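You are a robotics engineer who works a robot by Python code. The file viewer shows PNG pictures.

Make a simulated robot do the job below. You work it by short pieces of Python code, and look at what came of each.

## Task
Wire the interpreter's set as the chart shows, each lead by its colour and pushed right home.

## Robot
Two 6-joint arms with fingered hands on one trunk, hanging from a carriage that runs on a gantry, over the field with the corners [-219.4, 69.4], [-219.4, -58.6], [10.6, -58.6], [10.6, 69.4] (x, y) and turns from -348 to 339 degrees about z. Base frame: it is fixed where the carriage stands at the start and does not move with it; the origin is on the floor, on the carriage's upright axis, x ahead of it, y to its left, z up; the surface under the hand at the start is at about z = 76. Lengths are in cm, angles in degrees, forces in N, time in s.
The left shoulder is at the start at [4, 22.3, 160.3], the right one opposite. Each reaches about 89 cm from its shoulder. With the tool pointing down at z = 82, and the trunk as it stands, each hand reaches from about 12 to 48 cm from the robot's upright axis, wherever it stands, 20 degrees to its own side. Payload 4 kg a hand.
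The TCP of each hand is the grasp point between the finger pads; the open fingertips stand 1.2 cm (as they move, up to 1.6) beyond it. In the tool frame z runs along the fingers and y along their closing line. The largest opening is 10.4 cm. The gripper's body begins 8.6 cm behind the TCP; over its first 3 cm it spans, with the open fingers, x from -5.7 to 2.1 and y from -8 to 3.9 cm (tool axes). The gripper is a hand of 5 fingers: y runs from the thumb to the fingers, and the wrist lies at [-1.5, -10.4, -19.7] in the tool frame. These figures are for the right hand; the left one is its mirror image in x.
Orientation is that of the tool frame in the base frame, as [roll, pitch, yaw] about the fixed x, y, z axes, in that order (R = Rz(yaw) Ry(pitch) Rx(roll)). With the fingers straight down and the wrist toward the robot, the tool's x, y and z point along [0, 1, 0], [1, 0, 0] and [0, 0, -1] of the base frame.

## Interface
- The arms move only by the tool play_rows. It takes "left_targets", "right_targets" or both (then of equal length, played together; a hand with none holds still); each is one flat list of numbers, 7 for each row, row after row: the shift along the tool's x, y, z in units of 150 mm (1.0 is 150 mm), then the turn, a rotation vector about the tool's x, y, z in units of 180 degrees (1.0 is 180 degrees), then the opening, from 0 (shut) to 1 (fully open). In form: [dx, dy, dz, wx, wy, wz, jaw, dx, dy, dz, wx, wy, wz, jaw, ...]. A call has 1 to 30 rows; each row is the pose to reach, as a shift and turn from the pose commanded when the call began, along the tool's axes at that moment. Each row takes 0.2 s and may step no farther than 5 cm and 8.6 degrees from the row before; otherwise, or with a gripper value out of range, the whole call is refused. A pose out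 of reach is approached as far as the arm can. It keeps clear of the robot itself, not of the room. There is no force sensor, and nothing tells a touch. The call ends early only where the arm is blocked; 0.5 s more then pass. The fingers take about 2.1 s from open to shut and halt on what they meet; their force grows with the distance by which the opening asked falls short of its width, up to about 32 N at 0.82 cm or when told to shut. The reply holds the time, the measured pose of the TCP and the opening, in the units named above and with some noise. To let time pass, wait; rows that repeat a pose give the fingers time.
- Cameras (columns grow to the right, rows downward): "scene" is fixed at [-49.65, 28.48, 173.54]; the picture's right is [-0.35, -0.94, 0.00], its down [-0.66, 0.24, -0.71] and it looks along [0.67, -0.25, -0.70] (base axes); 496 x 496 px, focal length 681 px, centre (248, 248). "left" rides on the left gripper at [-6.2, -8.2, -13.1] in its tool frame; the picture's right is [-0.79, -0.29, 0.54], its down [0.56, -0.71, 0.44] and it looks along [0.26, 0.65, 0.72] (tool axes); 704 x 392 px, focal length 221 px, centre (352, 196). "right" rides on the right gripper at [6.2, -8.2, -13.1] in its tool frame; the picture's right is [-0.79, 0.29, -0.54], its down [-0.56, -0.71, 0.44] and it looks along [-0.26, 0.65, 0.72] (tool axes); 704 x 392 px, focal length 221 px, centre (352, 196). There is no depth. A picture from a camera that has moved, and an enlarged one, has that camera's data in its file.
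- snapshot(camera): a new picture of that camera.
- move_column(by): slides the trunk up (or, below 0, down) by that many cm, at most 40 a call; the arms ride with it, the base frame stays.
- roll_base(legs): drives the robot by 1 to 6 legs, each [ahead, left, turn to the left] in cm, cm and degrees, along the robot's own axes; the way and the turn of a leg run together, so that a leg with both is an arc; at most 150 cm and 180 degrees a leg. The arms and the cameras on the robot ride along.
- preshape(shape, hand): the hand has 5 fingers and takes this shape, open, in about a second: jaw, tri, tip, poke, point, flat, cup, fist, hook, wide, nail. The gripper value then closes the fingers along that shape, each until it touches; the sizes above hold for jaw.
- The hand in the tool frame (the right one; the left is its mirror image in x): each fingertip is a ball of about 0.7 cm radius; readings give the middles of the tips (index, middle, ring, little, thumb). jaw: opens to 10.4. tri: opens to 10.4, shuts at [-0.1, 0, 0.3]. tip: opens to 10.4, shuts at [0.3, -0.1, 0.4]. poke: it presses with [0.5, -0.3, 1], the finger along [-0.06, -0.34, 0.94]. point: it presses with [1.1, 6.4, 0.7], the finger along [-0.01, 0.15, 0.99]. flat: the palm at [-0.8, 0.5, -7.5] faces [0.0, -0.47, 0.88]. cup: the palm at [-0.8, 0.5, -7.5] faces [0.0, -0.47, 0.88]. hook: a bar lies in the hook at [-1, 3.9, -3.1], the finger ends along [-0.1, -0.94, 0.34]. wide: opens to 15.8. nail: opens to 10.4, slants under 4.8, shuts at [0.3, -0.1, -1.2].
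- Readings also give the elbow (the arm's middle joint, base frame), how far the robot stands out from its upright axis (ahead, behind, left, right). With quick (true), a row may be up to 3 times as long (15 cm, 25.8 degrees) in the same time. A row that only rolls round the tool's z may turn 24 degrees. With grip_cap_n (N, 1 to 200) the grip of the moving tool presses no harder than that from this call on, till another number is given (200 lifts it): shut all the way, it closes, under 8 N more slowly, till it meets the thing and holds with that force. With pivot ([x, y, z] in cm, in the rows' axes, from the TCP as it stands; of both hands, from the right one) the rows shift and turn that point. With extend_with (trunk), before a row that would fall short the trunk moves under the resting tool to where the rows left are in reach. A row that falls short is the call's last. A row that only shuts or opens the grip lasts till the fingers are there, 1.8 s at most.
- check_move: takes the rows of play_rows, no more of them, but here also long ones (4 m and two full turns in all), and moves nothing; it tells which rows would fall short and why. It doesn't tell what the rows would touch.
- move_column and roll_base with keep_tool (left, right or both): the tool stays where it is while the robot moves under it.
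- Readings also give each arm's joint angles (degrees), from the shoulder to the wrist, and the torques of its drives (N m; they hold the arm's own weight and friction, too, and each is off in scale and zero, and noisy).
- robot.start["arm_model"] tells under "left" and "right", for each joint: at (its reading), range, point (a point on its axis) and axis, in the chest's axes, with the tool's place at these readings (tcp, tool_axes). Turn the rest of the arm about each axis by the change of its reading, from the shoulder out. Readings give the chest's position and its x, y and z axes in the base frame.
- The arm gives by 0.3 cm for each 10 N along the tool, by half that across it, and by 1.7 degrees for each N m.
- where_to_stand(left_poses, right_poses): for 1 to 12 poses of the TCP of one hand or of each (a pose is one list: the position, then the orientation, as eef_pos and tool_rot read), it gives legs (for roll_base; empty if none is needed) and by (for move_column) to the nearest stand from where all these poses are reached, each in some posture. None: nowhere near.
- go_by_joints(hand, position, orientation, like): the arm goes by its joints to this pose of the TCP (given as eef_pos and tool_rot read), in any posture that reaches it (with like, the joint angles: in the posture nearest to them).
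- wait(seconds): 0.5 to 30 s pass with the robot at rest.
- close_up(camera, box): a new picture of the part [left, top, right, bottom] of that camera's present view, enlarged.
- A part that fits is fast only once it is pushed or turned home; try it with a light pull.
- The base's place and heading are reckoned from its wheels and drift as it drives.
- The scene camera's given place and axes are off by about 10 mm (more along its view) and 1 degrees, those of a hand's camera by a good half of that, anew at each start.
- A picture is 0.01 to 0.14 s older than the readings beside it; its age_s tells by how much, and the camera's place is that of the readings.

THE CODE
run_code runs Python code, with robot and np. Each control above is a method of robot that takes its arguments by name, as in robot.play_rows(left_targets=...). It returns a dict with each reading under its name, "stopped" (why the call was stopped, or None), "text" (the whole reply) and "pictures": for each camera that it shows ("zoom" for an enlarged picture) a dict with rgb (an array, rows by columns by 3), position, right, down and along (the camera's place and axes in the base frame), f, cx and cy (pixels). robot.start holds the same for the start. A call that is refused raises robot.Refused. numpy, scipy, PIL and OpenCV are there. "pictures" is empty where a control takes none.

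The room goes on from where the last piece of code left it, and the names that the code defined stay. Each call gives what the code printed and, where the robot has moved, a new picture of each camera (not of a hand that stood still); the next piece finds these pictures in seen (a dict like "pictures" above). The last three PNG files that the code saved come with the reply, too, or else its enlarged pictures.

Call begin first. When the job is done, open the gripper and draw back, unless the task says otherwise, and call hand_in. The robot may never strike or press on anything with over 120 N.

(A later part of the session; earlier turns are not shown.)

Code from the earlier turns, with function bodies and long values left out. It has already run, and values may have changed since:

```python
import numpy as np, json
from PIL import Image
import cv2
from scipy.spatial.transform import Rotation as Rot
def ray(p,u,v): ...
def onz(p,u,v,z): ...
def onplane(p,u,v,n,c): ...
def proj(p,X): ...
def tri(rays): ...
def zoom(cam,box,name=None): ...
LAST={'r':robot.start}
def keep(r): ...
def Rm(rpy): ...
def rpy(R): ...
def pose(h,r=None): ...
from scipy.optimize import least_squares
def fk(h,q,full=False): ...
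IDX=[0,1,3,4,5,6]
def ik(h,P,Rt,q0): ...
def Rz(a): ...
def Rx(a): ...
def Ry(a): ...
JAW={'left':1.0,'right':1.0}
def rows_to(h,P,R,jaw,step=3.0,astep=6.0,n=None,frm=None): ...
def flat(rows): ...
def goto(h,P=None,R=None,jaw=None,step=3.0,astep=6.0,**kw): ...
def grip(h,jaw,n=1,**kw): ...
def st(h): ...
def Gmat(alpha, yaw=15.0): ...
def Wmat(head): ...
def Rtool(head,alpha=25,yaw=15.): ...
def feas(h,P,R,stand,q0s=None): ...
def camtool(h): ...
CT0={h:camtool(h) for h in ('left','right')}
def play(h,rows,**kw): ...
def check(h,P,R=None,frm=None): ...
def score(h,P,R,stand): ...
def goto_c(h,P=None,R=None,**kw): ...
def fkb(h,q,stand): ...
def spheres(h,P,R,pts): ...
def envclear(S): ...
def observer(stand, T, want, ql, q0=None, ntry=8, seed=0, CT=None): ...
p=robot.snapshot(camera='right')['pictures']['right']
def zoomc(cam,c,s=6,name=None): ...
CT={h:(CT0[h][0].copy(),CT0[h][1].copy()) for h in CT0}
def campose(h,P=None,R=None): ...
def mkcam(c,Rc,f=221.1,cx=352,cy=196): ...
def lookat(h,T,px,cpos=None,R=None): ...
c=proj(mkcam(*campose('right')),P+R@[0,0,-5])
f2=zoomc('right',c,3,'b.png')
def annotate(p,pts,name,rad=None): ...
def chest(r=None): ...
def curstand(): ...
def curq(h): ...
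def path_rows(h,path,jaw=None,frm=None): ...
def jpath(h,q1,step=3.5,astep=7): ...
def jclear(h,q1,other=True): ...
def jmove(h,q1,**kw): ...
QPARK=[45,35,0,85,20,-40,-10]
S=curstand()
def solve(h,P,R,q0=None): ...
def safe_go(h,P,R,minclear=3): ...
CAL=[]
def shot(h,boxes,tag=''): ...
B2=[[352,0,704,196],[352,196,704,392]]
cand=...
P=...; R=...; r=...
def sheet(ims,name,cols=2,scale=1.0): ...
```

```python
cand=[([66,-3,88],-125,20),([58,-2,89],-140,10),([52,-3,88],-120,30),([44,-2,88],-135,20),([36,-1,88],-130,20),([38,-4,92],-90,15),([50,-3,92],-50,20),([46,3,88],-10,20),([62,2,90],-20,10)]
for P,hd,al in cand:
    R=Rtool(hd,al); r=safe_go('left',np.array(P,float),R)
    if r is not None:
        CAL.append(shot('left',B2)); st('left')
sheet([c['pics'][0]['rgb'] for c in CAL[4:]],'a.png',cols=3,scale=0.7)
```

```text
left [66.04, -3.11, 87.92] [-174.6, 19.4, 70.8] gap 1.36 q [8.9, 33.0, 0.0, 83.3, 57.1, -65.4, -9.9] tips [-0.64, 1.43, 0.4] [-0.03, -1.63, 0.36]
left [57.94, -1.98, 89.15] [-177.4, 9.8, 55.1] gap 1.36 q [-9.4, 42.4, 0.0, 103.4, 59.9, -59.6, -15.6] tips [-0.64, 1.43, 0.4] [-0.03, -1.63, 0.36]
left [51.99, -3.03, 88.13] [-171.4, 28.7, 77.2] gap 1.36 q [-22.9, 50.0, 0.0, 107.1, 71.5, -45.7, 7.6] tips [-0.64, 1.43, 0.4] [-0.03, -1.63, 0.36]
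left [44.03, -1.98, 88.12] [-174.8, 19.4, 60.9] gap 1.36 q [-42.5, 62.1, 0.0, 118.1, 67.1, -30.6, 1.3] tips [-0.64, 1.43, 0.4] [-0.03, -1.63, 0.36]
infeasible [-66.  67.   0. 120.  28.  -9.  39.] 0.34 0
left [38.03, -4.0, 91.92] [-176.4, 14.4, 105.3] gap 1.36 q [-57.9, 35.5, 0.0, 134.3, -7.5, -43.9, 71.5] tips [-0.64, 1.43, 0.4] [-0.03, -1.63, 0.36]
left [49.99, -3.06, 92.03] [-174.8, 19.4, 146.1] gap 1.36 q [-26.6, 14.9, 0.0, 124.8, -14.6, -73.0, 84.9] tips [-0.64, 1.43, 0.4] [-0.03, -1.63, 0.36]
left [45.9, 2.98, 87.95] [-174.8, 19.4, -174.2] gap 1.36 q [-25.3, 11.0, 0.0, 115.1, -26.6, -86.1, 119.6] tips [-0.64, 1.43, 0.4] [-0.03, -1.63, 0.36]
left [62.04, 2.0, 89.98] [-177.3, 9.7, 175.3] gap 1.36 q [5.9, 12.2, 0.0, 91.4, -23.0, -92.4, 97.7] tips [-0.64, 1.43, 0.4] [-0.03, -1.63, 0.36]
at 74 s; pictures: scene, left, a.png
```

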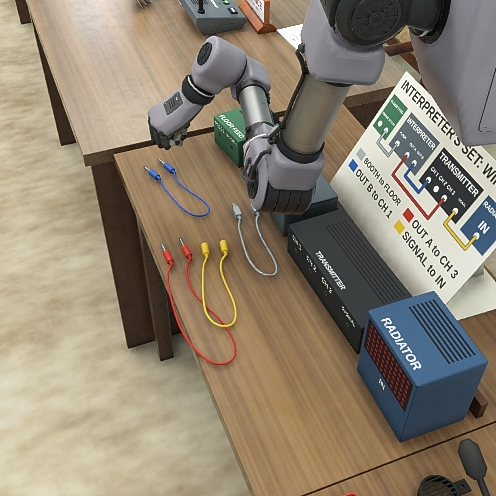

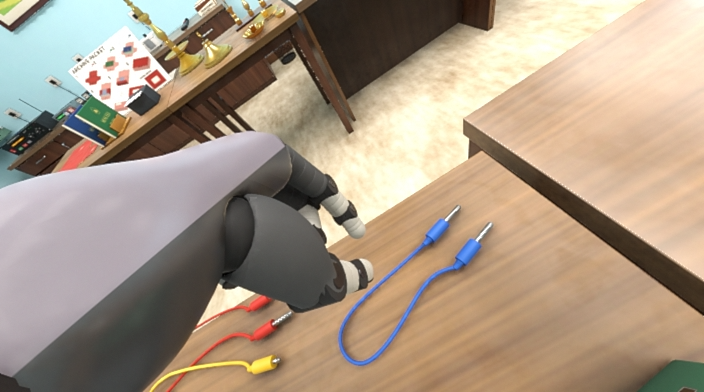

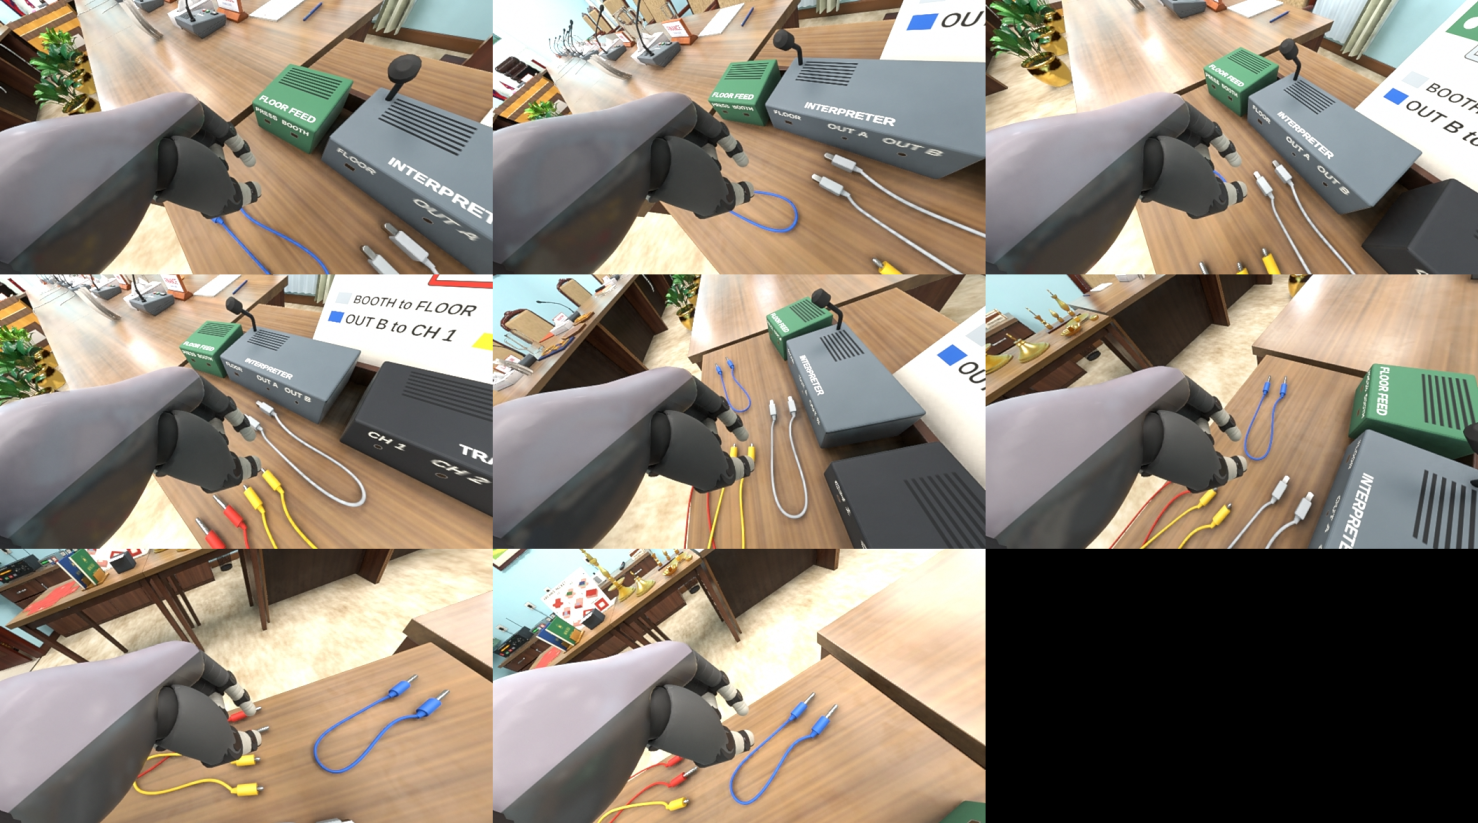

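```python
import pickle
pickle.dump(CAL,open('cal.pkl','wb'))
def recam(p,h,P,R):
    c,Rc=campose(h,P,R); d=mkcam(c,Rc,p['f'],p['cx'],p['cy']); d['rgb']=p['rgb']; return d
HANDPOLY=np.array([[0,180],[150,150],[240,124],[290,128],[335,165],[372,222],[380,285],[330,318],[225,300],[150,392],[0,392]])
def handmask(p,h='left'):
    poly=(HANDPOLY-[352,196])/221.1
    if h=='right': poly[:,0]*=-1
    m=np.full(p['rgb'].shape[:2],255,np.uint8); cv2.fillPoly(m,[np.int32(poly*p['f']+[p['cx'],p['cy']])],0); return m
def warp_plane(p,O,U,V,w,h,res):
    # image of plane O+U*i*res+V*j*res
    Rc=np.c_[p['right'],p['down'],p['along']]; K=np.array([[p['f'],0,p['cx']-.5],[0,p['f'],p['cy']-.5],[0,0,1]])
    H=K@Rc.T@np.c_[np.array(U)*res,np.array(V)*res,np.array(O)-p['position']]
    return cv2.warpPerspective(p['rgb'],H,(w,h),flags=cv2.INTER_CUBIC|cv2.WARP_INVERSE_MAP),H
sift=cv2.SIFT_create(contrastThreshold=0.02)
def feats(v,planes):
    xs=[];ds=[];ks=[]
    for p0 in v['pics'][1:]:
        p=recam(p0,v['h'],v['P'],v['R']); m=handmask(p,v['h'])
        for k,pl in enumerate(planes):
            if pl is None:
                g=cv2.cvtColor(p['rgb'],cv2.COLOR_RGB2GRAY); mm=m; H=np.eye(3)
            else:
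                im,H=warp_plane(p,*pl); g=cv2.cvtColor(im,cv2.COLOR_RGB2GRAY)
                mm=cv2.erode(cv2.warpPerspective(m,H,(pl[3],pl[4]),flags=cv2.INTER_NEAREST|cv2.WARP_INVERSE_MAP),np.ones((9,9)))
            kp,de=sift.detectAndCompute(g,mm)
            if not kp: continue
            u=np.array([[a.pt[0]-.25,a.pt[1]-.25,1] for a in kp])@H.T; ok=u[:,2]>0; u=u[:,:2]/u[:,2:]+.5
            xs.append(((u-[p['cx'],p['cy']])/p['f'])[ok]); ds.append(de[ok]); ks.append(np.full(ok.sum(),k))
    return np.vstack(xs),np.vstack(ds),np.concatenate(ks)
planes=[None,([25,-28,83],[1,0,0],[0,1,0],1100,400,0.05),([25,-13,84],[1,0,0],[0,0,-1],1100,170,0.05)]
F=[feats(v,planes) for v in CAL]; print([len(f[0]) for f in F])
bf=cv2.BFMatcher()
def pairmatch(V,F,tol=0.02):
    M=[]
    for i in range(len(V)):
        for j in range(i+1,len(V)):
            ci,Ri=campose(V[i]['h'],V[i]['P'],V[i]['R']); cj,Rj=campose(V[j]['h'],V[j]['P'],V[j]['R'])
            for k in set(F[i][2])&set(F[j][2]):
                a=np.where(F[i][2]==k)[0];b=np.where(F[j][2]==k)[0]
                if len(b)<2: continue
                for m,n in bf.knnMatch(F[i][1][a],F[j][1][b],k=2):
                    if m.distance<0.7*n.distance:
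                        ia,ib=a[m.queryIdx],b[m.trainIdx]
                        di=Ri@np.r_[F[i][0][ia],1];dj=Rj@np.r_[F[j][0][ib],1];di/=np.linalg.norm(di);dj/=np.linalg.norm(dj)
                        if di@dj>0.9995: continue
                        X,e=tri([(ci,di),(cj,dj)]); d=min((X-ci)@di,(X-cj)@dj)
                        if d>8 and e[0]/d<tol and 0<X[2]+5<130: M.append((i,ia,j,ib))
    return M
M=pairmatch(CAL,F); print(len(M))
import collections; print(collections.Counter([m[0] for m in M]+[m[2] for m in M]))
def epi_res(V,F,M,cams):
    I=np.array([m[0] for m in M]);J=np.array([m[2] for m in M])
    xi=np.array([np.r_[F[m[0]][0][m[1]],1] for m in M]);xj=np.array([np.r_[F[m[2]][0][m[3]],1] for m in M])
    def f(cams):
        C=np.array([c[0] for c in cams]);Rr=np.array([c[1] for c in cams])
        di=np.einsum('nab,nb->na',Rr[I],xi);dj=np.einsum('nab,nb->na',Rr[J],xj);di/=np.linalg.norm(di,axis=1)[:,None];dj/=np.linalg.norm(dj,axis=1)[:,None]
        b=C[J]-C[I];b/=np.linalg.norm(b,axis=1)[:,None]
        return np.einsum('na,na->n',np.cross(di,dj),b)/np.sqrt((np.cross(b,di)**2).sum(1)+(np.cross(b,dj)**2).sum(1))
    return f
ef=epi_res(CAL,F,M,None)
def cams_of(x,per=None):
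    t=CT0['left'][0]+x[:3];Q=CT0['left'][1]@Rot.from_rotvec(np.radians(x[3:6])).as_matrix();out=[]
    for i,v in enumerate(CAL):
        P,R=v['P'],v['R']
        if per is not None: P=P+per[i,:3];R=Rot.from_rotvec(np.radians(per[i,3:])).as_matrix()@R
        out.append((P+R@t,R@Q))
    return out
print('before',np.median(np.abs(ef(cams_of(np.zeros(6)))))*442)
s=least_squares(lambda x:ef(cams_of(x))*442,np.zeros(6),loss='cauchy',f_scale=0.5); print(s.x,np.median(np.abs(s.fun)))
n=len(CAL)
s2=least_squares(lambda x:np.r_[ef(cams_of(x[:6],x[6:].reshape(n,6)))*442/0.4,(x[6:].reshape(n,6)/[.04,.04,.04,.08,.08,.08]).ravel()],np.r_[s.x,np.zeros(6*n)],loss='soft_l1',f_scale=1.0)
print(s2.x[:6],np.median(np.abs(s2.fun[:len(M)]))*0.4); print(s2.x[6:].reshape(n,6))
```

```text
[1649, 2303, 1549, 1204, 1862, 1466, 1606, 1772, 1502, 1407, 386, 325]
5849
Counter({1: 1496, 4: 1450, 6: 1374, 2: 1349, 5: 1312, 0: 1262, 9: 962, 8: 875, 7: 737, 3: 735, 10: 80, 11: 66})
before 1.6650359179364473
[ 0.37  0.7   0.26  0.06  0.45 -0.1 ] 0.5762844959591026
[-0.04  0.83  0.52 -0.44 -0.1   0.33] 0.1750477512100463
[[ 0.    0.    0.04  0.05  0.1  -0.15]
 [ 0.07  0.    0.06 -0.22  0.07  0.01]
 [-0.    0.06 -0.2  -0.73 -0.09 -0.09]
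 [ 0.01 -0.04  0.21  0.17  0.64 -0.28]
 [-0.04  0.21 -0.11 -0.38  0.23 -0.12]
 [ 0.07 -0.03 -0.03 -0.04  0.    0.16]
 [-0.1  -0.   -0.01  0.36 -0.36  0.49]
 [-0.02 -0.04  0.22  0.84 -0.35  0.6 ]
 [-0.   -0.01  0.03  0.13 -0.11  0.05]
 [-0.1   0.28 -0.04 -0.59 -0.07  0.01]
 [ 0.06 -0.24 -0.01  0.04  0.32  0.14]
 [ 0.01  0.02 -0.02 -0.07 -0.04 -0.42]]
at 74 s; pictures: none, as the robot has not moved
```

```python
S=curstand()
for v in CAL:
    P,R,_=fkb('left',v['q'],S); print((v['P']-P).round(2),np.degrees(Rot.from_matrix(v['R']@R.T).as_rotvec()).round(2))
I=np.array([m[0] for m in M]);J=np.array([m[2] for m in M])
xi0=np.array([F[m[0]][0][m[1]] for m in M]);xj0=np.array([F[m[2]][0][m[3]] for m in M])
def epi2(cams,lens):
    def und(x): 
        r2=(x**2).sum(1,keepdims=True); return np.c_[x*(1+lens[0]+lens[1]*r2)+lens[2:4],np.ones(len(x))]
    xi,xj=und(xi0),und(xj0)
    C=np.array([c[0] for c in cams]);Rr=np.array([c[1] for c in cams])
    di=np.einsum('nab,nb->na',Rr[I],xi);dj=np.einsum('nab,nb->na',Rr[J],xj);di/=np.linalg.norm(di,axis=1)[:,None];dj/=np.linalg.norm(dj,axis=1)[:,None]
    b=C[J]-C[I];b/=np.linalg.norm(b,axis=1)[:,None]
    return 442*np.einsum('na,na->n',np.cross(di,dj),b)/np.sqrt((np.cross(b,di)**2).sum(1)+(np.cross(b,dj)**2).sum(1))
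s3=least_squares(lambda x:epi2(cams_of(x[:6]),x[6:]),np.r_[s.x,0,0,0,0],loss='cauchy',f_scale=0.5); print('lens',s3.x.round(4),np.median(np.abs(s3.fun)))
def cams_j(x):
    t=CT0['left'][0]+x[:3];Q=CT0['left'][1]@Rot.from_rotvec(np.radians(x[3:6])).as_matrix();out=[]
    for v in CAL:
        dq=np.zeros(7);dq[IDX]=x[6:12]
        P0,R0,_=fkb('left',v['q'],S);P1,R1,_=fkb('left',v['q']+dq,S)
        P=v['P']+P1-P0;R=R1@R0.T@v['R'];out.append((P+R@t,R@Q))
    return out
s4=least_squares(lambda x:np.r_[epi2(cams_j(x),np.zeros(4)),x[6:]*.3],np.r_[s.x,np.zeros(6)],loss='cauchy',f_scale=0.5); print('joints',s4.x.round(3),np.median(np.abs(s4.fun)))
s5=least_squares(lambda x:np.r_[epi2(cams_of(x[:6],x[10:].reshape(n,6)),x[6:10])/0.4,(x[10:].reshape(n,6)/[.04,.04,.04,.08,.08,.08]).ravel()],np.r_[s3.x,np.zeros(6*n)],loss='soft_l1',f_scale=1.0)
print(s5.x[:10].round(4),np.median(np.abs(s5.fun[:len(M)]))*0.4); print(s5.x[10:].reshape(n,6))
for k in range(4):
    r=robot.wait(seconds=0.5); print(r['left_eef_pos'],r['left_tool_rot'],r['chest position'])
print({a:b for a,b in CAL[0]['pics'][1].items() if a!='rgb'},{a:b for a,b in CAL[0]['pics'][2].items() if a!='rgb'})
```

```text
[ 0.05  0.05 -0.09] [ 0.06  0.01 -0.03]
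[ 0.09  0.02 -0.19] [-0.01  0.   -0.01]
[ 0.06  0.14 -0.06] [0.15 0.   0.07]
[ 0.1  -0.02 -0.02] [-0.05  0.02 -0.04]
[ 0.14 -0.05 -0.02] [0.11 0.03 0.  ]
[ 0.03  0.07 -0.02] [-0.11 -0.05 -0.04]
[ 0.16  0.09 -0.05] [ 0.02 -0.03 -0.12]
[ 0.    0.05 -0.05] [-0.05  0.03  0.03]
[ 0.14  0.11 -0.08] [ 0.05 -0.22  0.07]
[ 0.04 -0.03 -0.13] [ 0.01  0.07 -0.08]
[-0.04  0.16  0.01] [0.08 0.02 0.06]
[ 0.02 -0.02 -0.06] [ 0.05 -0.02 -0.03]
lens [ 0.36  0.88  0.5  -0.24  0.97  0.    0.01 -0.   -0.01 -0.01] 0.5364117091977084
joints [ 0.12  0.77  0.23 -0.11  0.33  0.14 40.87  0.1   0.01  0.31  0.22  0.01] 0.3923867594761318
[-0.94 -0.33 -1.27 -1.25 -0.22  1.3  -0.1  -0.02  0.01  0.  ] 0.24013892000543868
[[ 0.11 -0.05 -0.1  -0.2   1.41 -0.31]
 [-0.04 -0.    0.85  0.12 -0.14  0.35]
 [ 0.12  0.01 -0.21 -0.42 -1.6  -0.36]
 [ 0.45 -0.22 -0.05 -0.14  2.18 -1.48]
 [-0.02  0.31 -0.59 -0.09  1.46  0.37]
 [ 0.24 -0.02  0.05  0.56  0.05  0.55]
 [-0.11  0.12  0.21  1.55 -1.16  1.63]
 [-0.    0.01  0.69  2.14 -2.17  1.69]
 [-0.11 -0.05  0.23  1.44 -2.46  0.23]
 [-0.05  0.41 -0.28 -0.06 -0.87 -0.14]
 [ 0.21 -0.29  0.11  0.02  0.01 -0.13]
 [-0.08  0.05 -0.51 -0.07  0.02 -0.95]]
[62.03, 1.99, 89.97] [-177.3, 9.7, 175.3] [8.85, -32.77, 138.29]
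[62.04, 1.99, 89.97] [-177.3, 9.7, 175.3] [8.85, -32.77, 138.29]
[62.04, 1.99, 89.97] [-177.3, 9.7, 175.3] [8.85, -32.77, 138.29]
[62.04, 1.99, 89.98] [-177.3, 9.7, 175.3] [8.85, -32.77, 138.29]
{'position': array([ 55.69,   2.28, 107.23]), 'right': array([-0.07, -0.99, -0.13]), 'down': array([-0.83,  0.13, -0.54]), 'along': array([ 0.55,  0.07, -0.83]), 'f': 442.1, 'cx': 0.0, 'cy': 392.0, 'age_s': 0.031} {'position': array([ 55.69,   2.28, 107.23]), 'right': array([-0.07, -0.99, -0.13]), 'down': array([-0.83,  0.13, -0.54]), 'along': array([ 0.55,  0.07, -0.83]), 'f': 442.1, 'cx': 0.0, 'cy': 0.0, 'age_s': 0.031}
at 76 s; pictures: scene
```

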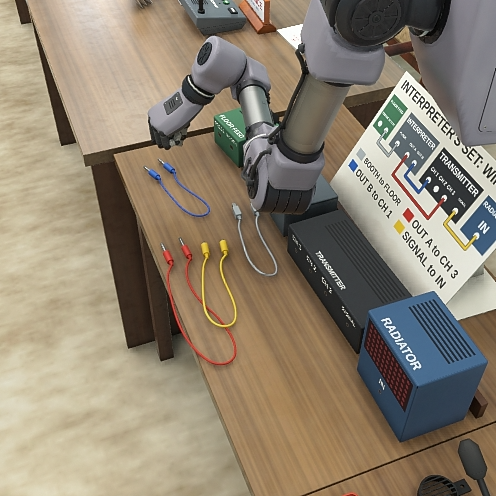

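```python
from scipy.sparse import lil_matrix
def tracks(M,good):
    par={}
    def fnd(a):
        while par.setdefault(a,a)!=a: par[a]=par[par[a]];a=par[a]
        return a
    for m,g in zip(M,good):
        if g: par[fnd((m[0],m[1]))]=fnd((m[2],m[3]))
    T=collections.defaultdict(list)
    for a in list(par): T[fnd(a)].append(a)
    return [t for t in T.values() if len(set(a[0] for a in t))==len(t)]
good=np.abs(s2.fun[:len(M)])*0.4<1.0
TR=[t for t in tracks(M,good) if len(t)>=2]; print(len(TR),collections.Counter(len(t) for t in TR))
cams=cams_of(s2.x[:6],s2.x[6:].reshape(n,6))
ov=[];op=[];ox=[];X0=[]
for t in TR:
    rs=[]
    for i,a in t:
        d=cams[i][1]@np.r_[F[i][0][a],1]; rs.append((cams[i][0],d/np.linalg.norm(d)))
    X,e=tri(rs)
    dist=min(np.linalg.norm(X-r_[0]) for r_ in rs)
    if max(e)/dist<0.004 and (len(t)>=3 or dist>45 or t[0][0]>=10 or t[1][0]>=10):
        for i,a in t: ov.append(i);op.append(len(X0));ox.append(F[i][0][a])
        X0.append(X)
ov=np.array(ov);op=np.array(op);ox=np.array(ox);X0=np.array(X0);print(len(X0),len(ov),np.bincount(ov))
def tri_all(C,Rr,x):
    d=np.einsum('nab,nb->na',Rr[ov],np.c_[x,np.ones(len(x))]);d/=np.linalg.norm(d,axis=1)[:,None]
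    w=1/((X0[op]-C[ov])**2).sum(1)
    Mx=(np.eye(3)[None]-d[:,:,None]*d[:,None,:])*w[:,None,None]
    A=np.zeros((len(X0),3,3));b=np.zeros((len(X0),3));np.add.at(A,op,Mx);np.add.at(b,op,np.einsum('nab,nb->na',Mx,C[ov]))
    return np.linalg.solve(A,b[...,None])[...,0]
def reproj(cams,lens=(0,0)):
    C=np.array([c[0] for c in cams]);Rr=np.array([c[1] for c in cams])
    x=ox*(1+lens[0]+lens[1]*(ox**2).sum(1,keepdims=True))
    X=tri_all(C,Rr,x); v=np.einsum('nba,nb->na',Rr[ov],X[op]-C[ov])
    return (442*(v[:,:2]/v[:,2:]-x)/(1+lens[0]+2*lens[1]*(ox**2).sum(1,keepdims=True))).ravel(),X
a=least_squares(lambda x:reproj(cams_of(x))[0],np.zeros(6),loss='soft_l1',f_scale=0.5); print('rigid',a.x,np.median(np.abs(a.fun)))
a1=least_squares(lambda x:reproj(cams_of(x[:6]),x[6:])[0],np.r_[a.x,0,0],loss='soft_l1',f_scale=0.5); print('lens',a1.x[:6],a1.x[6:]*100,np.median(np.abs(a1.fun)))
for uselens in (0,1):
    b=least_squares(lambda x:np.r_[reproj(cams_of(x[:6],x[8:].reshape(n,6)),x[6:8]*uselens)[0]/0.3,(x[8:].reshape(n,6)/[.1,.1,.1,.2,.2,.2]).ravel()],np.r_[a.x,0,0,np.zeros(6*n)],loss='soft_l1',f_scale=1.5,max_nfev=40)
    print(b.x[:6],b.x[6:8]*100,np.median(np.abs(b.fun[:2*len(ov)]))*0.3); print(b.x[8:].reshape(n,6))
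```

```text
1466 Counter({2: 877, 3: 281, 4: 136, 5: 76, 6: 52, 7: 23, 8: 15, 9: 6})
645 2457 [277 362 282 185 304 256 244 118 169 176  45  39]
rigid [ 0.36  0.7   0.3   0.08  0.47 -0.04] 0.5493481022393703
lens [ 0.35  0.76  0.38  0.06  0.39 -0.03] [0.33 0.21] 0.5411799710604366
[ 0.14  0.73  0.33 -0.24  0.12  0.24] [ -30.69 -236.26] 0.1046509031447772
[[ 0.03 -0.01  0.02 -0.03 -0.07 -0.03]
 [ 0.04  0.01  0.08 -0.03  0.    0.02]
 [-0.03 -0.05 -0.09 -0.17 -0.07 -0.03]
 [ 0.02 -0.03  0.02  0.03  0.09 -0.08]
 [-0.04  0.08 -0.04 -0.1  -0.14 -0.01]
 [ 0.04 -0.1  -0.05  0.05 -0.1   0.09]
 [-0.05 -0.01 -0.03  0.08 -0.    0.1 ]
 [ 0.03  0.01  0.07  0.3   0.05  0.04]
 [-0.08  0.01  0.05 -0.07  0.16 -0.09]
 [-0.04  0.16 -0.   -0.16 -0.1   0.08]
 [ 0.11 -0.06 -0.11  0.09  0.1   0.  ]
 [-0.02  0.03  0.06  0.05  0.1  -0.06]]
[ 0.14  0.75  0.34 -0.26  0.15  0.25] [ 0.06 -0.04] 0.10523539957345208
[[ 0.04 -0.01  0.02 -0.04 -0.04 -0.03]
 [ 0.04  0.    0.08 -0.03  0.    0.02]
 [-0.03 -0.05 -0.08 -0.17 -0.07 -0.02]
 [ 0.01 -0.03  0.03  0.01  0.12 -0.1 ]
 [-0.04  0.08 -0.04 -0.1  -0.12 -0.01]
 [ 0.04 -0.1  -0.05  0.05 -0.1   0.1 ]
 [-0.04 -0.01 -0.03  0.09 -0.01  0.11]
 [ 0.03  0.    0.07  0.31  0.03  0.06]
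 [-0.08  0.01  0.04 -0.07  0.14 -0.07]
 [-0.04  0.16 -0.   -0.16 -0.09  0.09]
 [ 0.11 -0.06 -0.11  0.1   0.1  -0.02]
 [-0.02  0.03  0.05  0.06  0.1  -0.09]]
at 76 s; pictures: none, as the robot has not moved
```

```python
b=least_squares(lambda x:np.r_[reproj(cams_of(x[:6],x[6:].reshape(n,6)))[0]/0.2,(x[6:].reshape(n,6)/[.06,.06,.06,.12,.12,.12]).ravel()],np.r_[b.x[:6],b.x[8:]],loss='soft_l1',f_scale=2,max_nfev=40)
print(b.x[:6])
CT['left']=(CT0['left'][0]+b.x[:3],CT0['left'][1]@Rot.from_rotvec(np.radians(b.x[3:6])).as_matrix())
cams=cams_of(b.x[:6],b.x[6:].reshape(n,6)); res,XM=reproj(cams)
for v,c in zip(CAL,cams): v['cam']=c
def vp(v,k=0):
    p=v['pics'][k]; d=mkcam(v['cam'][0],v['cam'][1],p['f'],p['cx'],p['cy']); d['rgb']=p['rgb']; return d
import matplotlib; matplotlib.use('Agg'); import matplotlib.pyplot as plt
fig,ax=plt.subplots(2,1,figsize=(12,8))
sc=ax[0].scatter(XM[:,0],XM[:,1],c=XM[:,2],s=8,vmin=75,vmax=85,cmap='jet');ax[0].set_xlim(25,90);ax[0].set_ylim(-30,12);ax[0].grid();plt.colorbar(sc)
ax[1].scatter(XM[:,0],XM[:,2],c=XM[:,1],s=8,vmin=-25,vmax=10,cmap='jet');ax[1].set_xlim(25,120);ax[1].set_ylim(74,86);ax[1].grid()
plt.savefig('a.png',dpi=80)
r=keep(robot.wait(seconds=0.5)); P,R=pose('left')
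p=recam(zoomc('left',(350,250),3),'left',P,R); annotate(p,[P+R@np.array(r['left_fingertips'][i]) for i in (0,4)],'b.png',0.7)
```

```text
[ 0.14  0.73  0.32 -0.24  0.12  0.23]
Traceback (most recent call last):
  File "code24", line 9, in <module>
    import matplotlib; matplotlib.use('Agg'); import matplotlib.pyplot as plt
    ^^^^^^^^^^^^^^^^^
ModuleNotFoundError: No module named 'matplotlib'
at 76 s; pictures: none, as the robot has not moved
```

```python
im=np.full((900,1300,3),255,np.uint8)
for X in XM:
    col=tuple(int(c) for c in cv2.applyColorMap(np.uint8([[np.clip((X[2]-75)*25,0,255)]]),cv2.COLORMAP_JET)[0,0][::-1])
    if 25<X[0]<90 and -30<X[1]<2: 
        cv2.circle(im,(int((X[0]-25)*20),int((2-X[1])*20)),2,col,-1)
        if 74<X[2]<86: cv2.circle(im,(int((X[0]-25)*20),int(650+(86-X[2])*20)),2,col,-1)
for x in range(25,90,5): cv2.line(im,((x-25)*20,0),((x-25)*20,900),(200,200,200));cv2.putText(im,str(x),((x-25)*20,12),0,.4,(0,0,0))
for y in range(-30,2,5): cv2.line(im,(0,(2-y)*20),(1300,(2-y)*20),(200,200,200));cv2.putText(im,str(y),(0,(2-y)*20),0,.4,(0,0,0))
for z in range(76,86,2): cv2.line(im,(0,650+(86-z)*20),(1300,650+(86-z)*20),(200,200,200));cv2.putText(im,str(z),(0,650+(86-z)*20),0,.4,(0,0,0))
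Image.fromarray(im).save('a.png')
r=keep(robot.wait(seconds=0.5)); P,R=pose('left')
p=recam(zoomc('left',(350,250),3),'left',P,R); annotate(p,[P+R@np.array(r['left_fingertips'][i]) for i in (0,4)],'b.png',0.7)
t=XM[(XM[:,2]<76.8)&(XM[:,2]>74.5)&(XM[:,0]<82)&(XM[:,1]<12)]; print(t)
```

```text
[[ 77.61 -12.16  75.92]
 [ 79.9  -13.66  76.61]
 [ 64.41 -13.85  76.3 ]
 [ 64.44 -14.08  75.82]
 [ 65.81 -14.18  76.25]
 [ 52.28  -0.56  75.87]
 [ 52.73  -1.09  76.47]
 [ 52.73  -1.09  76.47]
 [ 52.41  -1.51  75.84]
 [ 81.21 -49.16  75.66]
 [ 68.97  -5.32  76.06]
 [ 56.76  -2.58  75.61]
 [ 52.6   -3.48  75.83]
 [ 52.26 -44.84  76.07]
 [ 48.9  -11.49  76.43]
 [ 43.9   -1.9   76.58]
 [ 43.67  -2.06  76.75]
 [ 48.21  -7.53  76.78]
 [ 47.44  -7.99  75.98]
 [ 61.73  -7.28  76.08]
 [ 53.24   1.71  74.92]
 [ 73.44   6.09  76.6 ]
 [ 80.9  -37.44  76.09]
 [ 79.49 -33.97  76.49]
 [ 53.01 -11.42  76.29]
 [ 58.77  -1.63  75.92]
 [ 45.01   1.4   76.57]
 [ 44.3    1.35  76.56]
 [ 71.42  -0.46  75.98]
 [ 53.19  -1.33  76.01]
 [ 61.34  -0.44  76.38]
 [ 62.2   -1.62  75.84]
 [ 81.32  11.13  75.67]
 [ 71.41   0.39  76.25]
 [ 68.65  -0.53  75.77]
 [ 69.76  -0.57  75.95]]
at 77 s; pictures: scene, a.png, b.png
```

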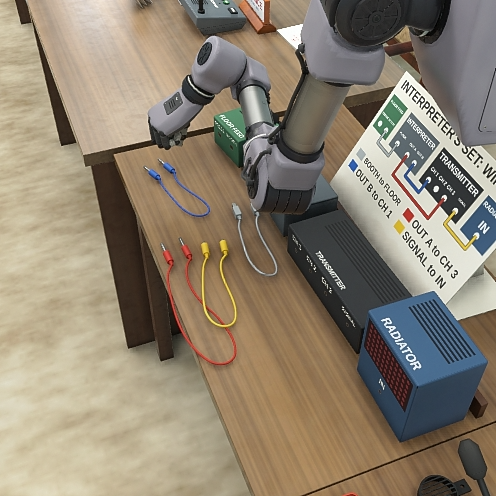

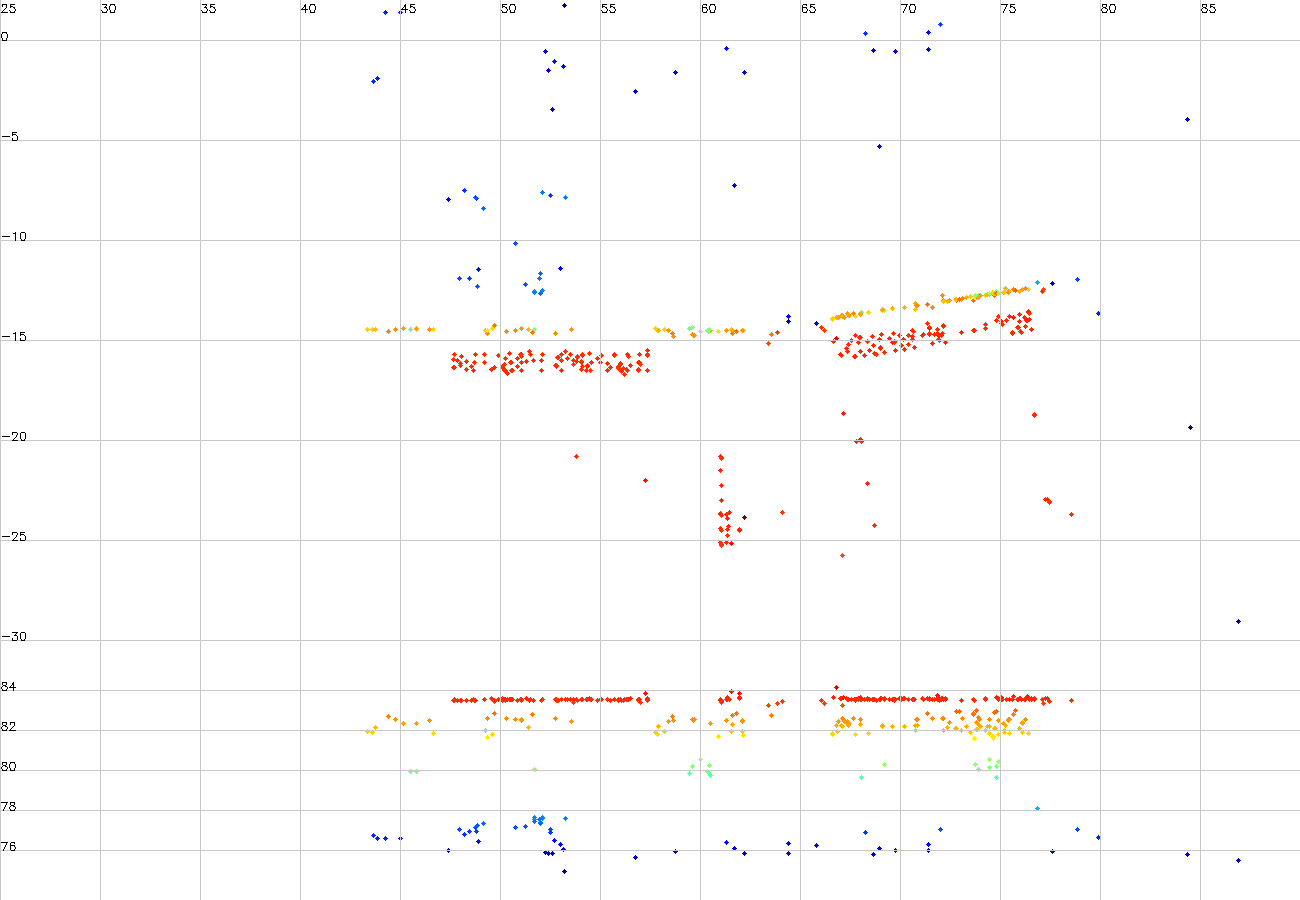

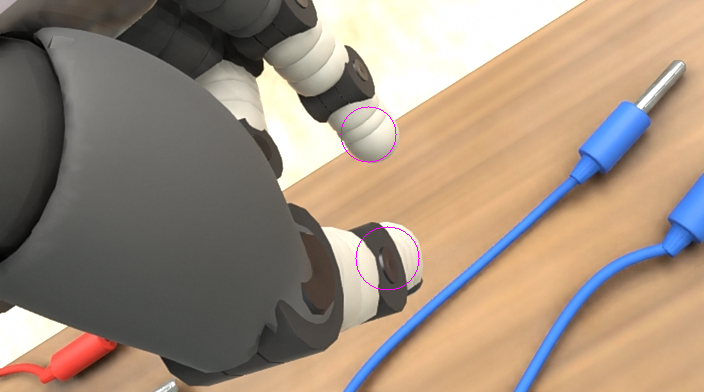

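```python
def rect(ps,O,U,V,W,Hh,res,grid=1.0,labels=True):
    w,h=int(W/res),int(Hh/res); out=np.zeros((h,w,3),np.uint8)
    for p in ps:
        im,H=warp_plane(p,O,U,V,w,h,res)
        m=cv2.warpPerspective(np.full(p['rgb'].shape[:2],255,np.uint8),H,(w,h),flags=cv2.INTER_NEAREST|cv2.WARP_INVERSE_MAP)>0
        out[m]=im[m]
    if grid:
        for i in np.arange(0,W,grid):
            for j in np.arange(0,Hh,grid): cv2.circle(out,(int(round(i/res)),int(round(j/res))),1,(255,0,255),-1)
        if labels:
            for i in np.arange(0,W,grid): cv2.putText(out,'%g'%round(i+np.dot(O,U),1),(int(i/res)+2,10),0,.35,(255,255,255))
            for j in np.arange(grid,Hh,grid): cv2.putText(out,'%g'%round(j+np.dot(O,V),1),(0,int(j/res)-2),0,.35,(255,255,255))
    return out
ims=[rect([vp(CAL[i],k) for k in (0,1,2)],[39,11,76.6],[1,0,0],[0,-1,0],17,26,0.04) for i in (2,8,10)]
sheet(ims,'a.png',cols=3)
ims=[rect([vp(CAL[i],k) for k in (0,1,2)],[64,-14.5,84],[-1,0,0],[0,0,-1],24,8,0.02) for i in (1,5,6)]
sheet(ims,'b.png',cols=1)
```

```text
at 77 s; pictures: a.png, b.png
```

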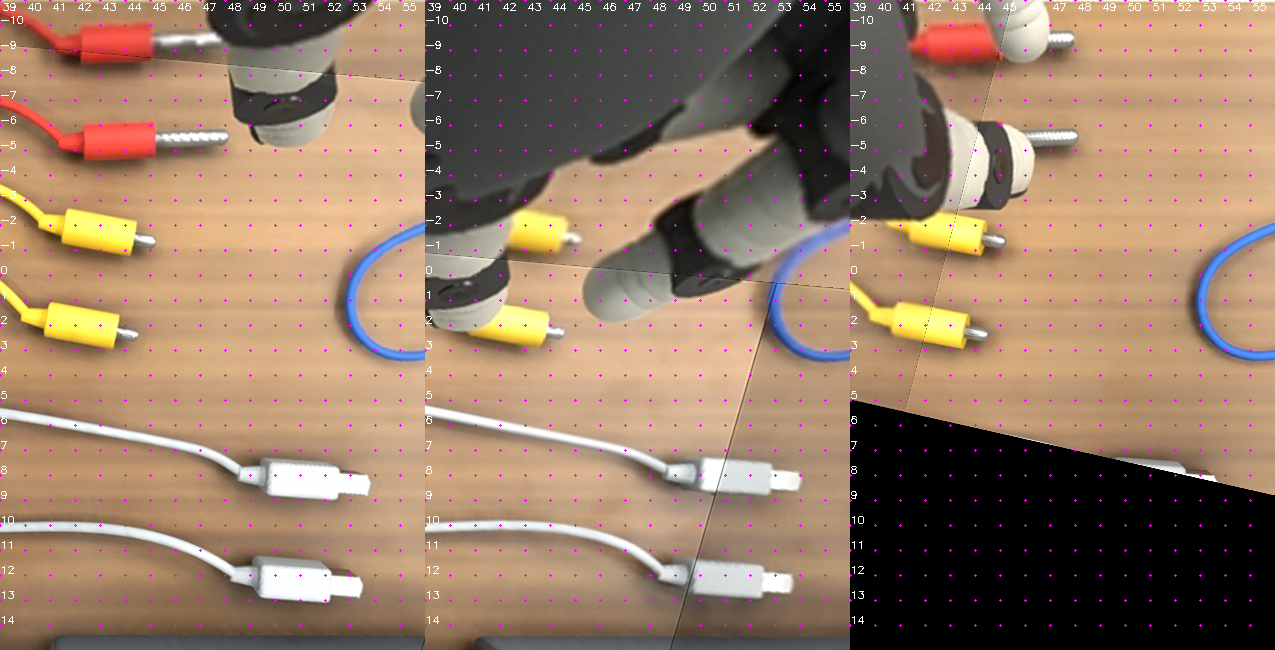

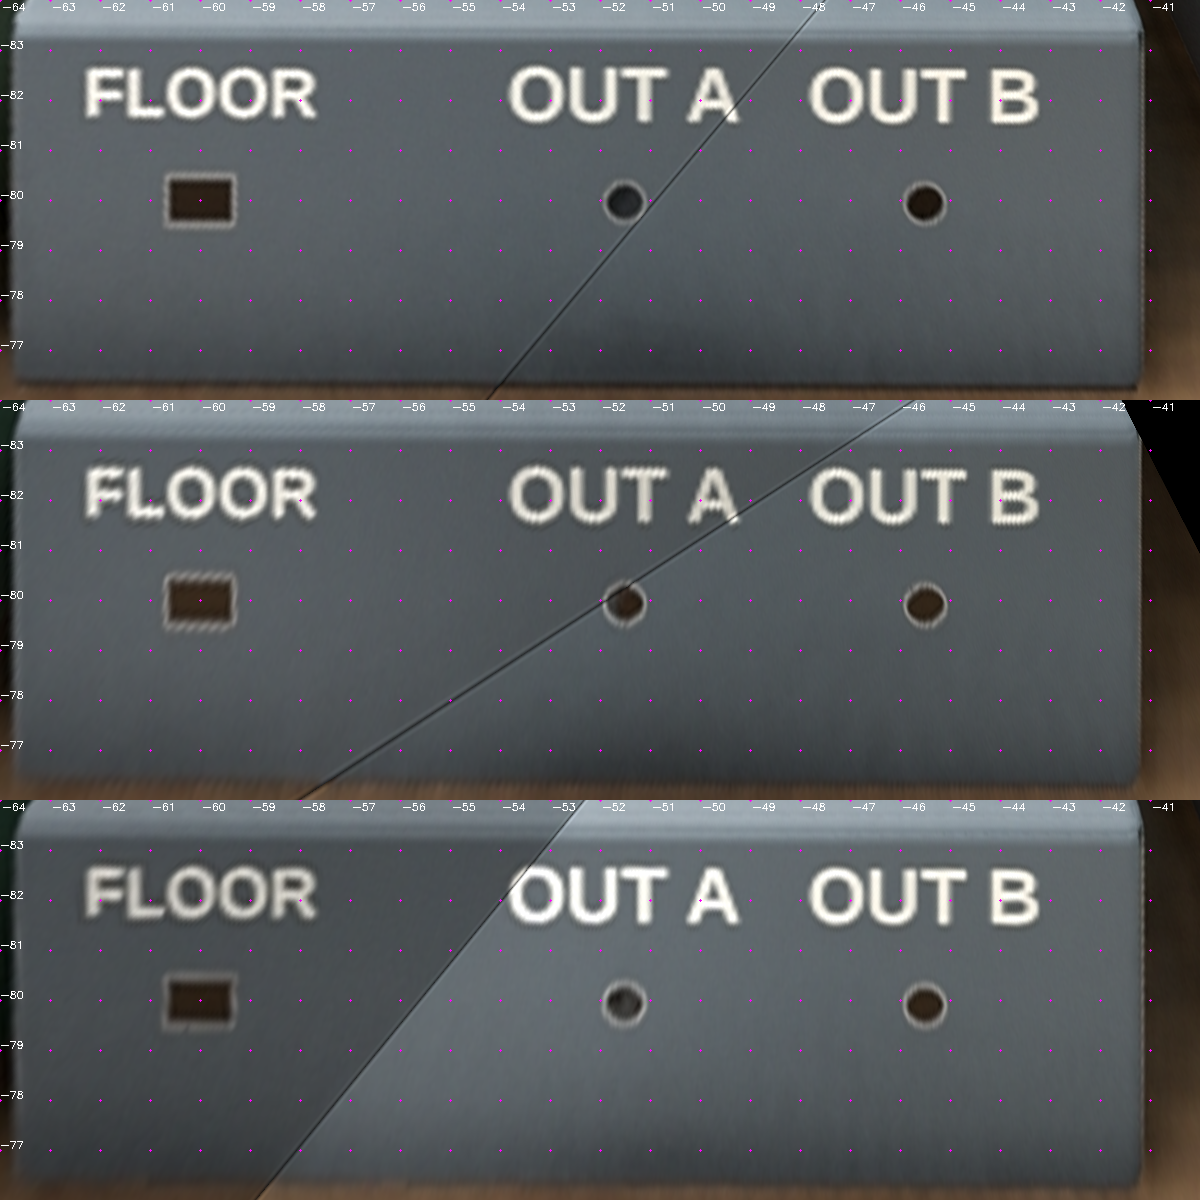

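```python
def look(h,T,s=6,name=None):
    P,R=pose(h); c=proj(mkcam(*campose(h,P,R)),T); return recam(zoomc(h,c,s,name),h,P,R)
G=[]
for P,hd,al in [([62,-5,86],-80,10),([56,3,83],-110,35),([60,3,83],-140,30)]:
    r=safe_go('left',np.array(P,float),Rtool(hd,al),minclear=1.0)
    if r is not None:
        keep(robot.wait(seconds=0.5)); st('left'); print(campose('left')[0]); G.append(look('left',[52,-9.5,76.8],5))
sheet([g['rgb'] for g in G],'a.png',cols=2)
```

```text
left [61.98, -5.02, 85.86] [-177.2, 9.5, 115.2] gap 1.36 q [-4.3, 14.2, 0.0, 98.5, -2.2, -62.4, 45.9] tips [-0.64, 1.43, 0.4] [-0.03, -1.63, 0.36]
[ 57.49 -11.41  99.8 ]
left [56.07, 3.03, 82.95] [-170.0, 33.5, 88.1] gap 1.36 q [-11.4, 45.6, 0.0, 83.4, 84.6, -46.9, -6.2] tips [-0.64, 1.43, 0.4] [-0.03, -1.63, 0.36]
[51.07  5.74 97.89]
left [60.08, 2.88, 83.06] [-171.3, 28.9, 57.2] gap 1.36 q [15.5, 37.3, 0.0, 58.0, 76.8, -76.8, -40.9] tips [-0.64, 1.43, 0.4] [-0.03, -1.63, 0.36]
[56.24  6.88 98.05]
at 85 s; pictures: scene, left, a.png
```

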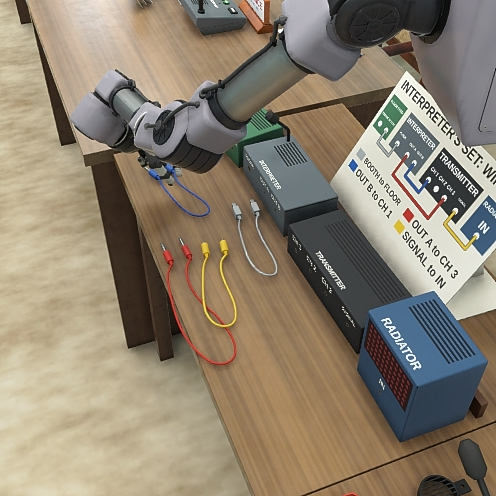

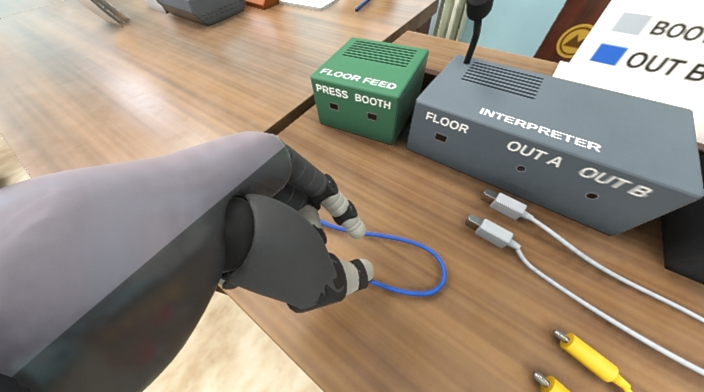

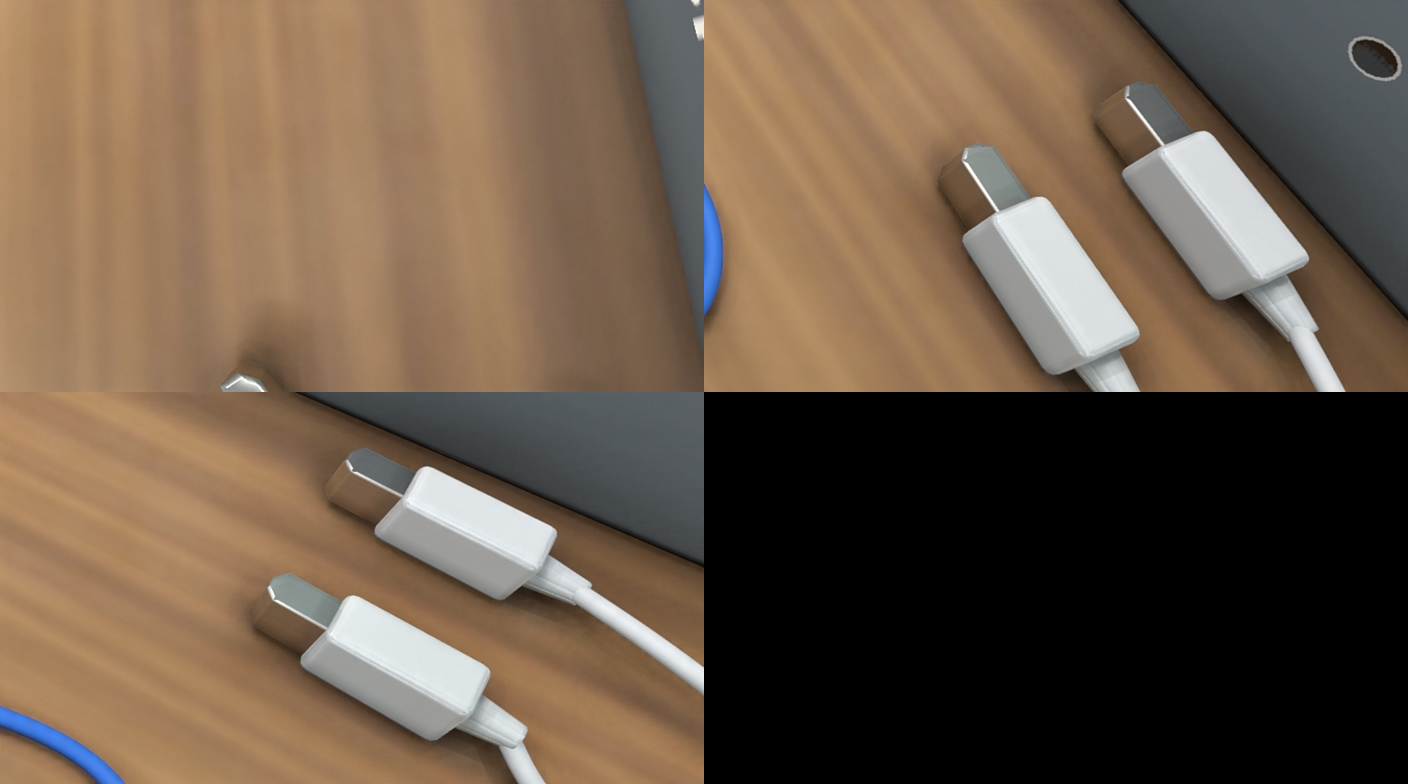

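```python
g=G[1]
b1=onz(g,259,240,76.05);b2=onz(g,350,375,76.05);print(b1,b2)
d=(b1-b2);d/=np.linalg.norm(d);nn=np.array([-d[1],d[0],0]);c=nn@b1
for nme,uv in dict(topfront=(290,212),toprear=(384,360)).items(): print(nme,onplane(g,*uv,nn,c))
zt=onplane(g,290,212,nn,c)[2]
print('top right front',onz(g,342,196,zt),'rear',onz(g,436,335,zt))
for dz in (0.15,0.2,0.25,0.3):
    a=onz(g,293,210,zt-dz);print(dz,'shell top left',a,onz(g,260,160,zt-dz),'right',onz(g,325,199,zt-dz),onz(g,293,150,zt-dz),'bottom left',onz(g,236,185,76+dz))
ims=[rect([G[1]],[47,-6,zt],[1,0,0],[0,-1,0],8,8,0.0125),rect([G[2]],[47,-6,zt],[1,0,0],[0,-1,0],8,8,0.0125),
rect([G[1]],b1+d*2+[0,0,3],-d,[0,0,-1],8,4,0.0125),rect([G[2]],b1+d*2+[0,0,3],-d,[0,0,-1],8,4,0.0125)]
sheet(ims,'a.png')
```

```text
[52.12 -7.66 76.05] [49.42 -7.55 76.05]
topfront [52.23 -7.67 77.51]
toprear [49.45 -7.55 77.27]
top right front [52.06 -8.81 77.51] rear [49.41 -8.57 77.51]
0.15 shell top left [52.24 -7.85 77.36] [53.29 -7.93 77.36] right [52.16 -8.57 77.36] [53.18 -8.67 77.36] bottom left [53.2  -7.92 76.15]
0.2 shell top left [52.24 -7.88 77.31] [53.29 -7.96 77.31] right [52.16 -8.6  77.31] [53.19 -8.71 77.31] bottom left [53.19 -7.89 76.2 ]
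0.25 shell top left [52.25 -7.91 77.26] [53.3  -7.99 77.26] right [52.16 -8.64 77.26] [53.19 -8.74 77.26] bottom left [53.19 -7.86 76.25]
0.3 shell top left [52.25 -7.94 77.21] [53.3  -8.03 77.21] right [52.16 -8.67 77.21] [53.2  -8.78 77.21] bottom left [53.18 -7.83 76.3 ]
at 85 s; pictures: a.png
```

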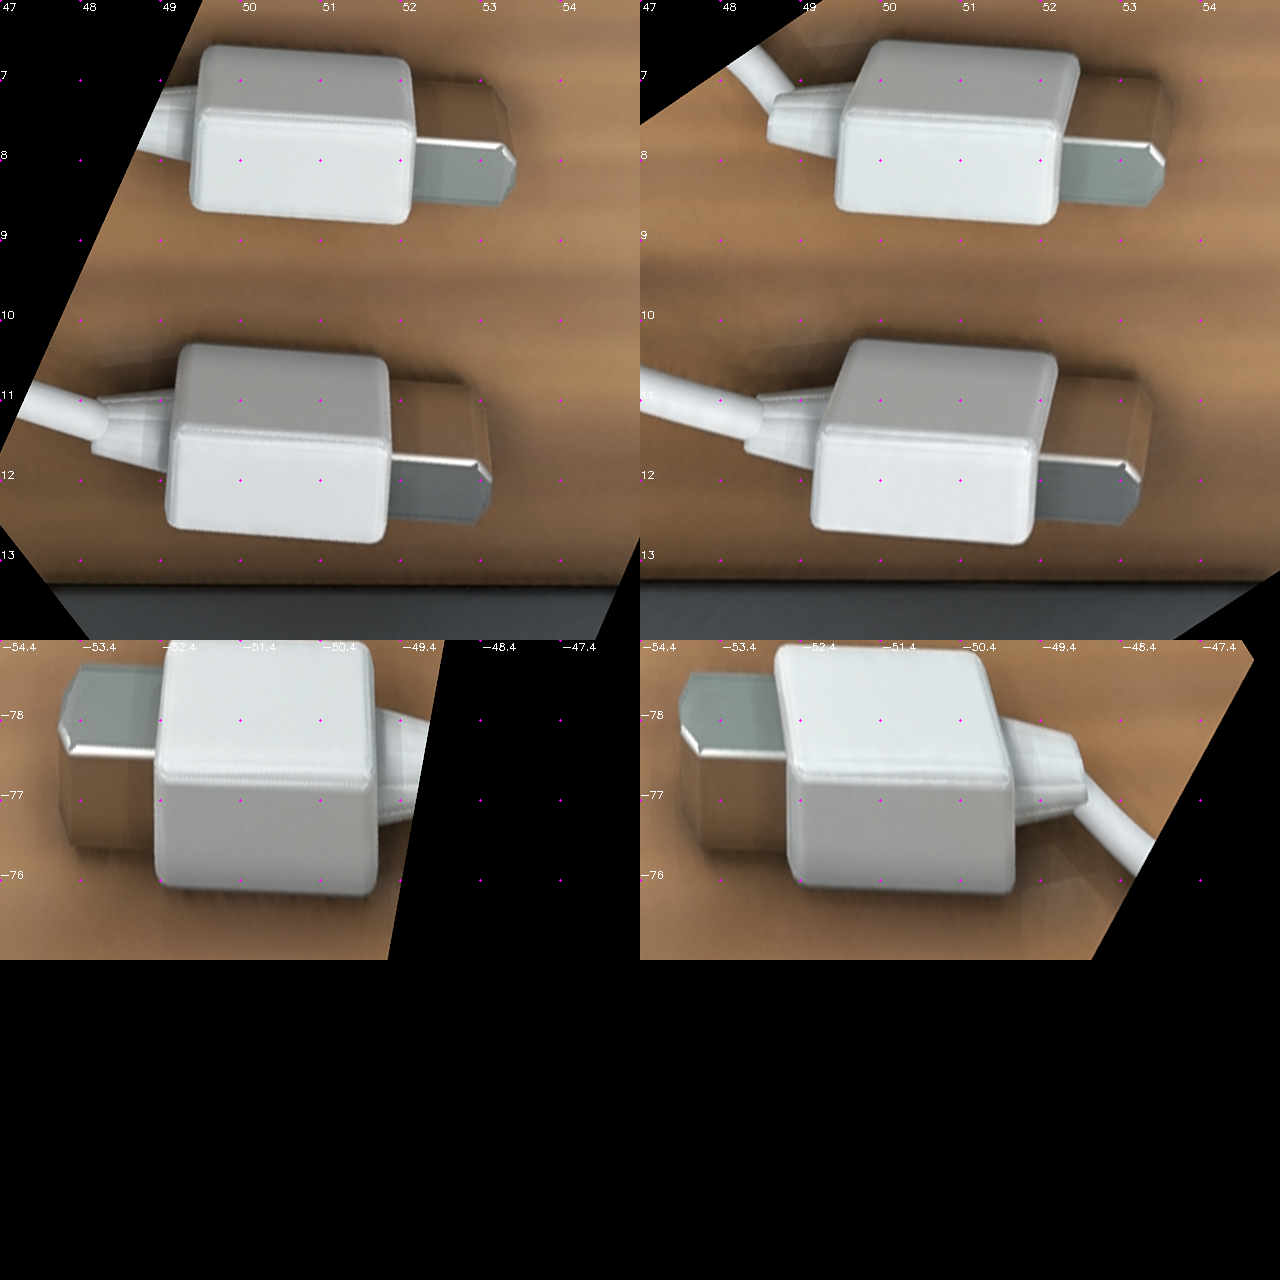

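```python
Y=[];RD=[]
for P,hd,al in [([50,6,86],-110,20),([42,5,86],-45,15),([40,3,85],-9,25)]:
    r=safe_go('left',np.array(P,float),Rtool(hd,al),minclear=1.0)
    if r is not None:
        keep(robot.wait(seconds=0.5)); st('left'); print(campose('left')[0]); Y.append(look('left',[42.5,0,76.8],4));RD.append(look('left',[45,6,76.8],4))
sheet([g['rgb'] for pr in zip(Y,RD) for g in pr],'a.png',cols=2)
```

```text
left [49.99, 5.88, 85.98] [-174.9, 19.3, 85.9] gap 1.36 q [-37.9, 58.6, 0.0, 105.3, 57.5, -24.7, 23.1] tips [-0.64, 1.43, 0.4] [-0.03, -1.63, 0.36]
[ 43.66   4.97 100.63]
left [42.05, 5.04, 85.88] [-176.1, 14.1, 150.5] gap 1.36 q [-43.0, 26.9, 0.0, 117.8, -16.7, -61.3, 104.5] tips [-0.64, 1.43, 0.4] [-0.03, -1.63, 0.36]
[ 41.2   -1.98 100.21]
left [39.96, 3.02, 85.07] [-173.0, 24.4, -172.4] gap 1.36 q [-37.7, 8.4, 0.0, 115.0, -32.3, -72.5, 130.6] tips [-0.64, 1.43, 0.4] [-0.03, -1.63, 0.36]
[40.69 -2.73 99.96]
at 94 s; pictures: scene, left, a.png
```

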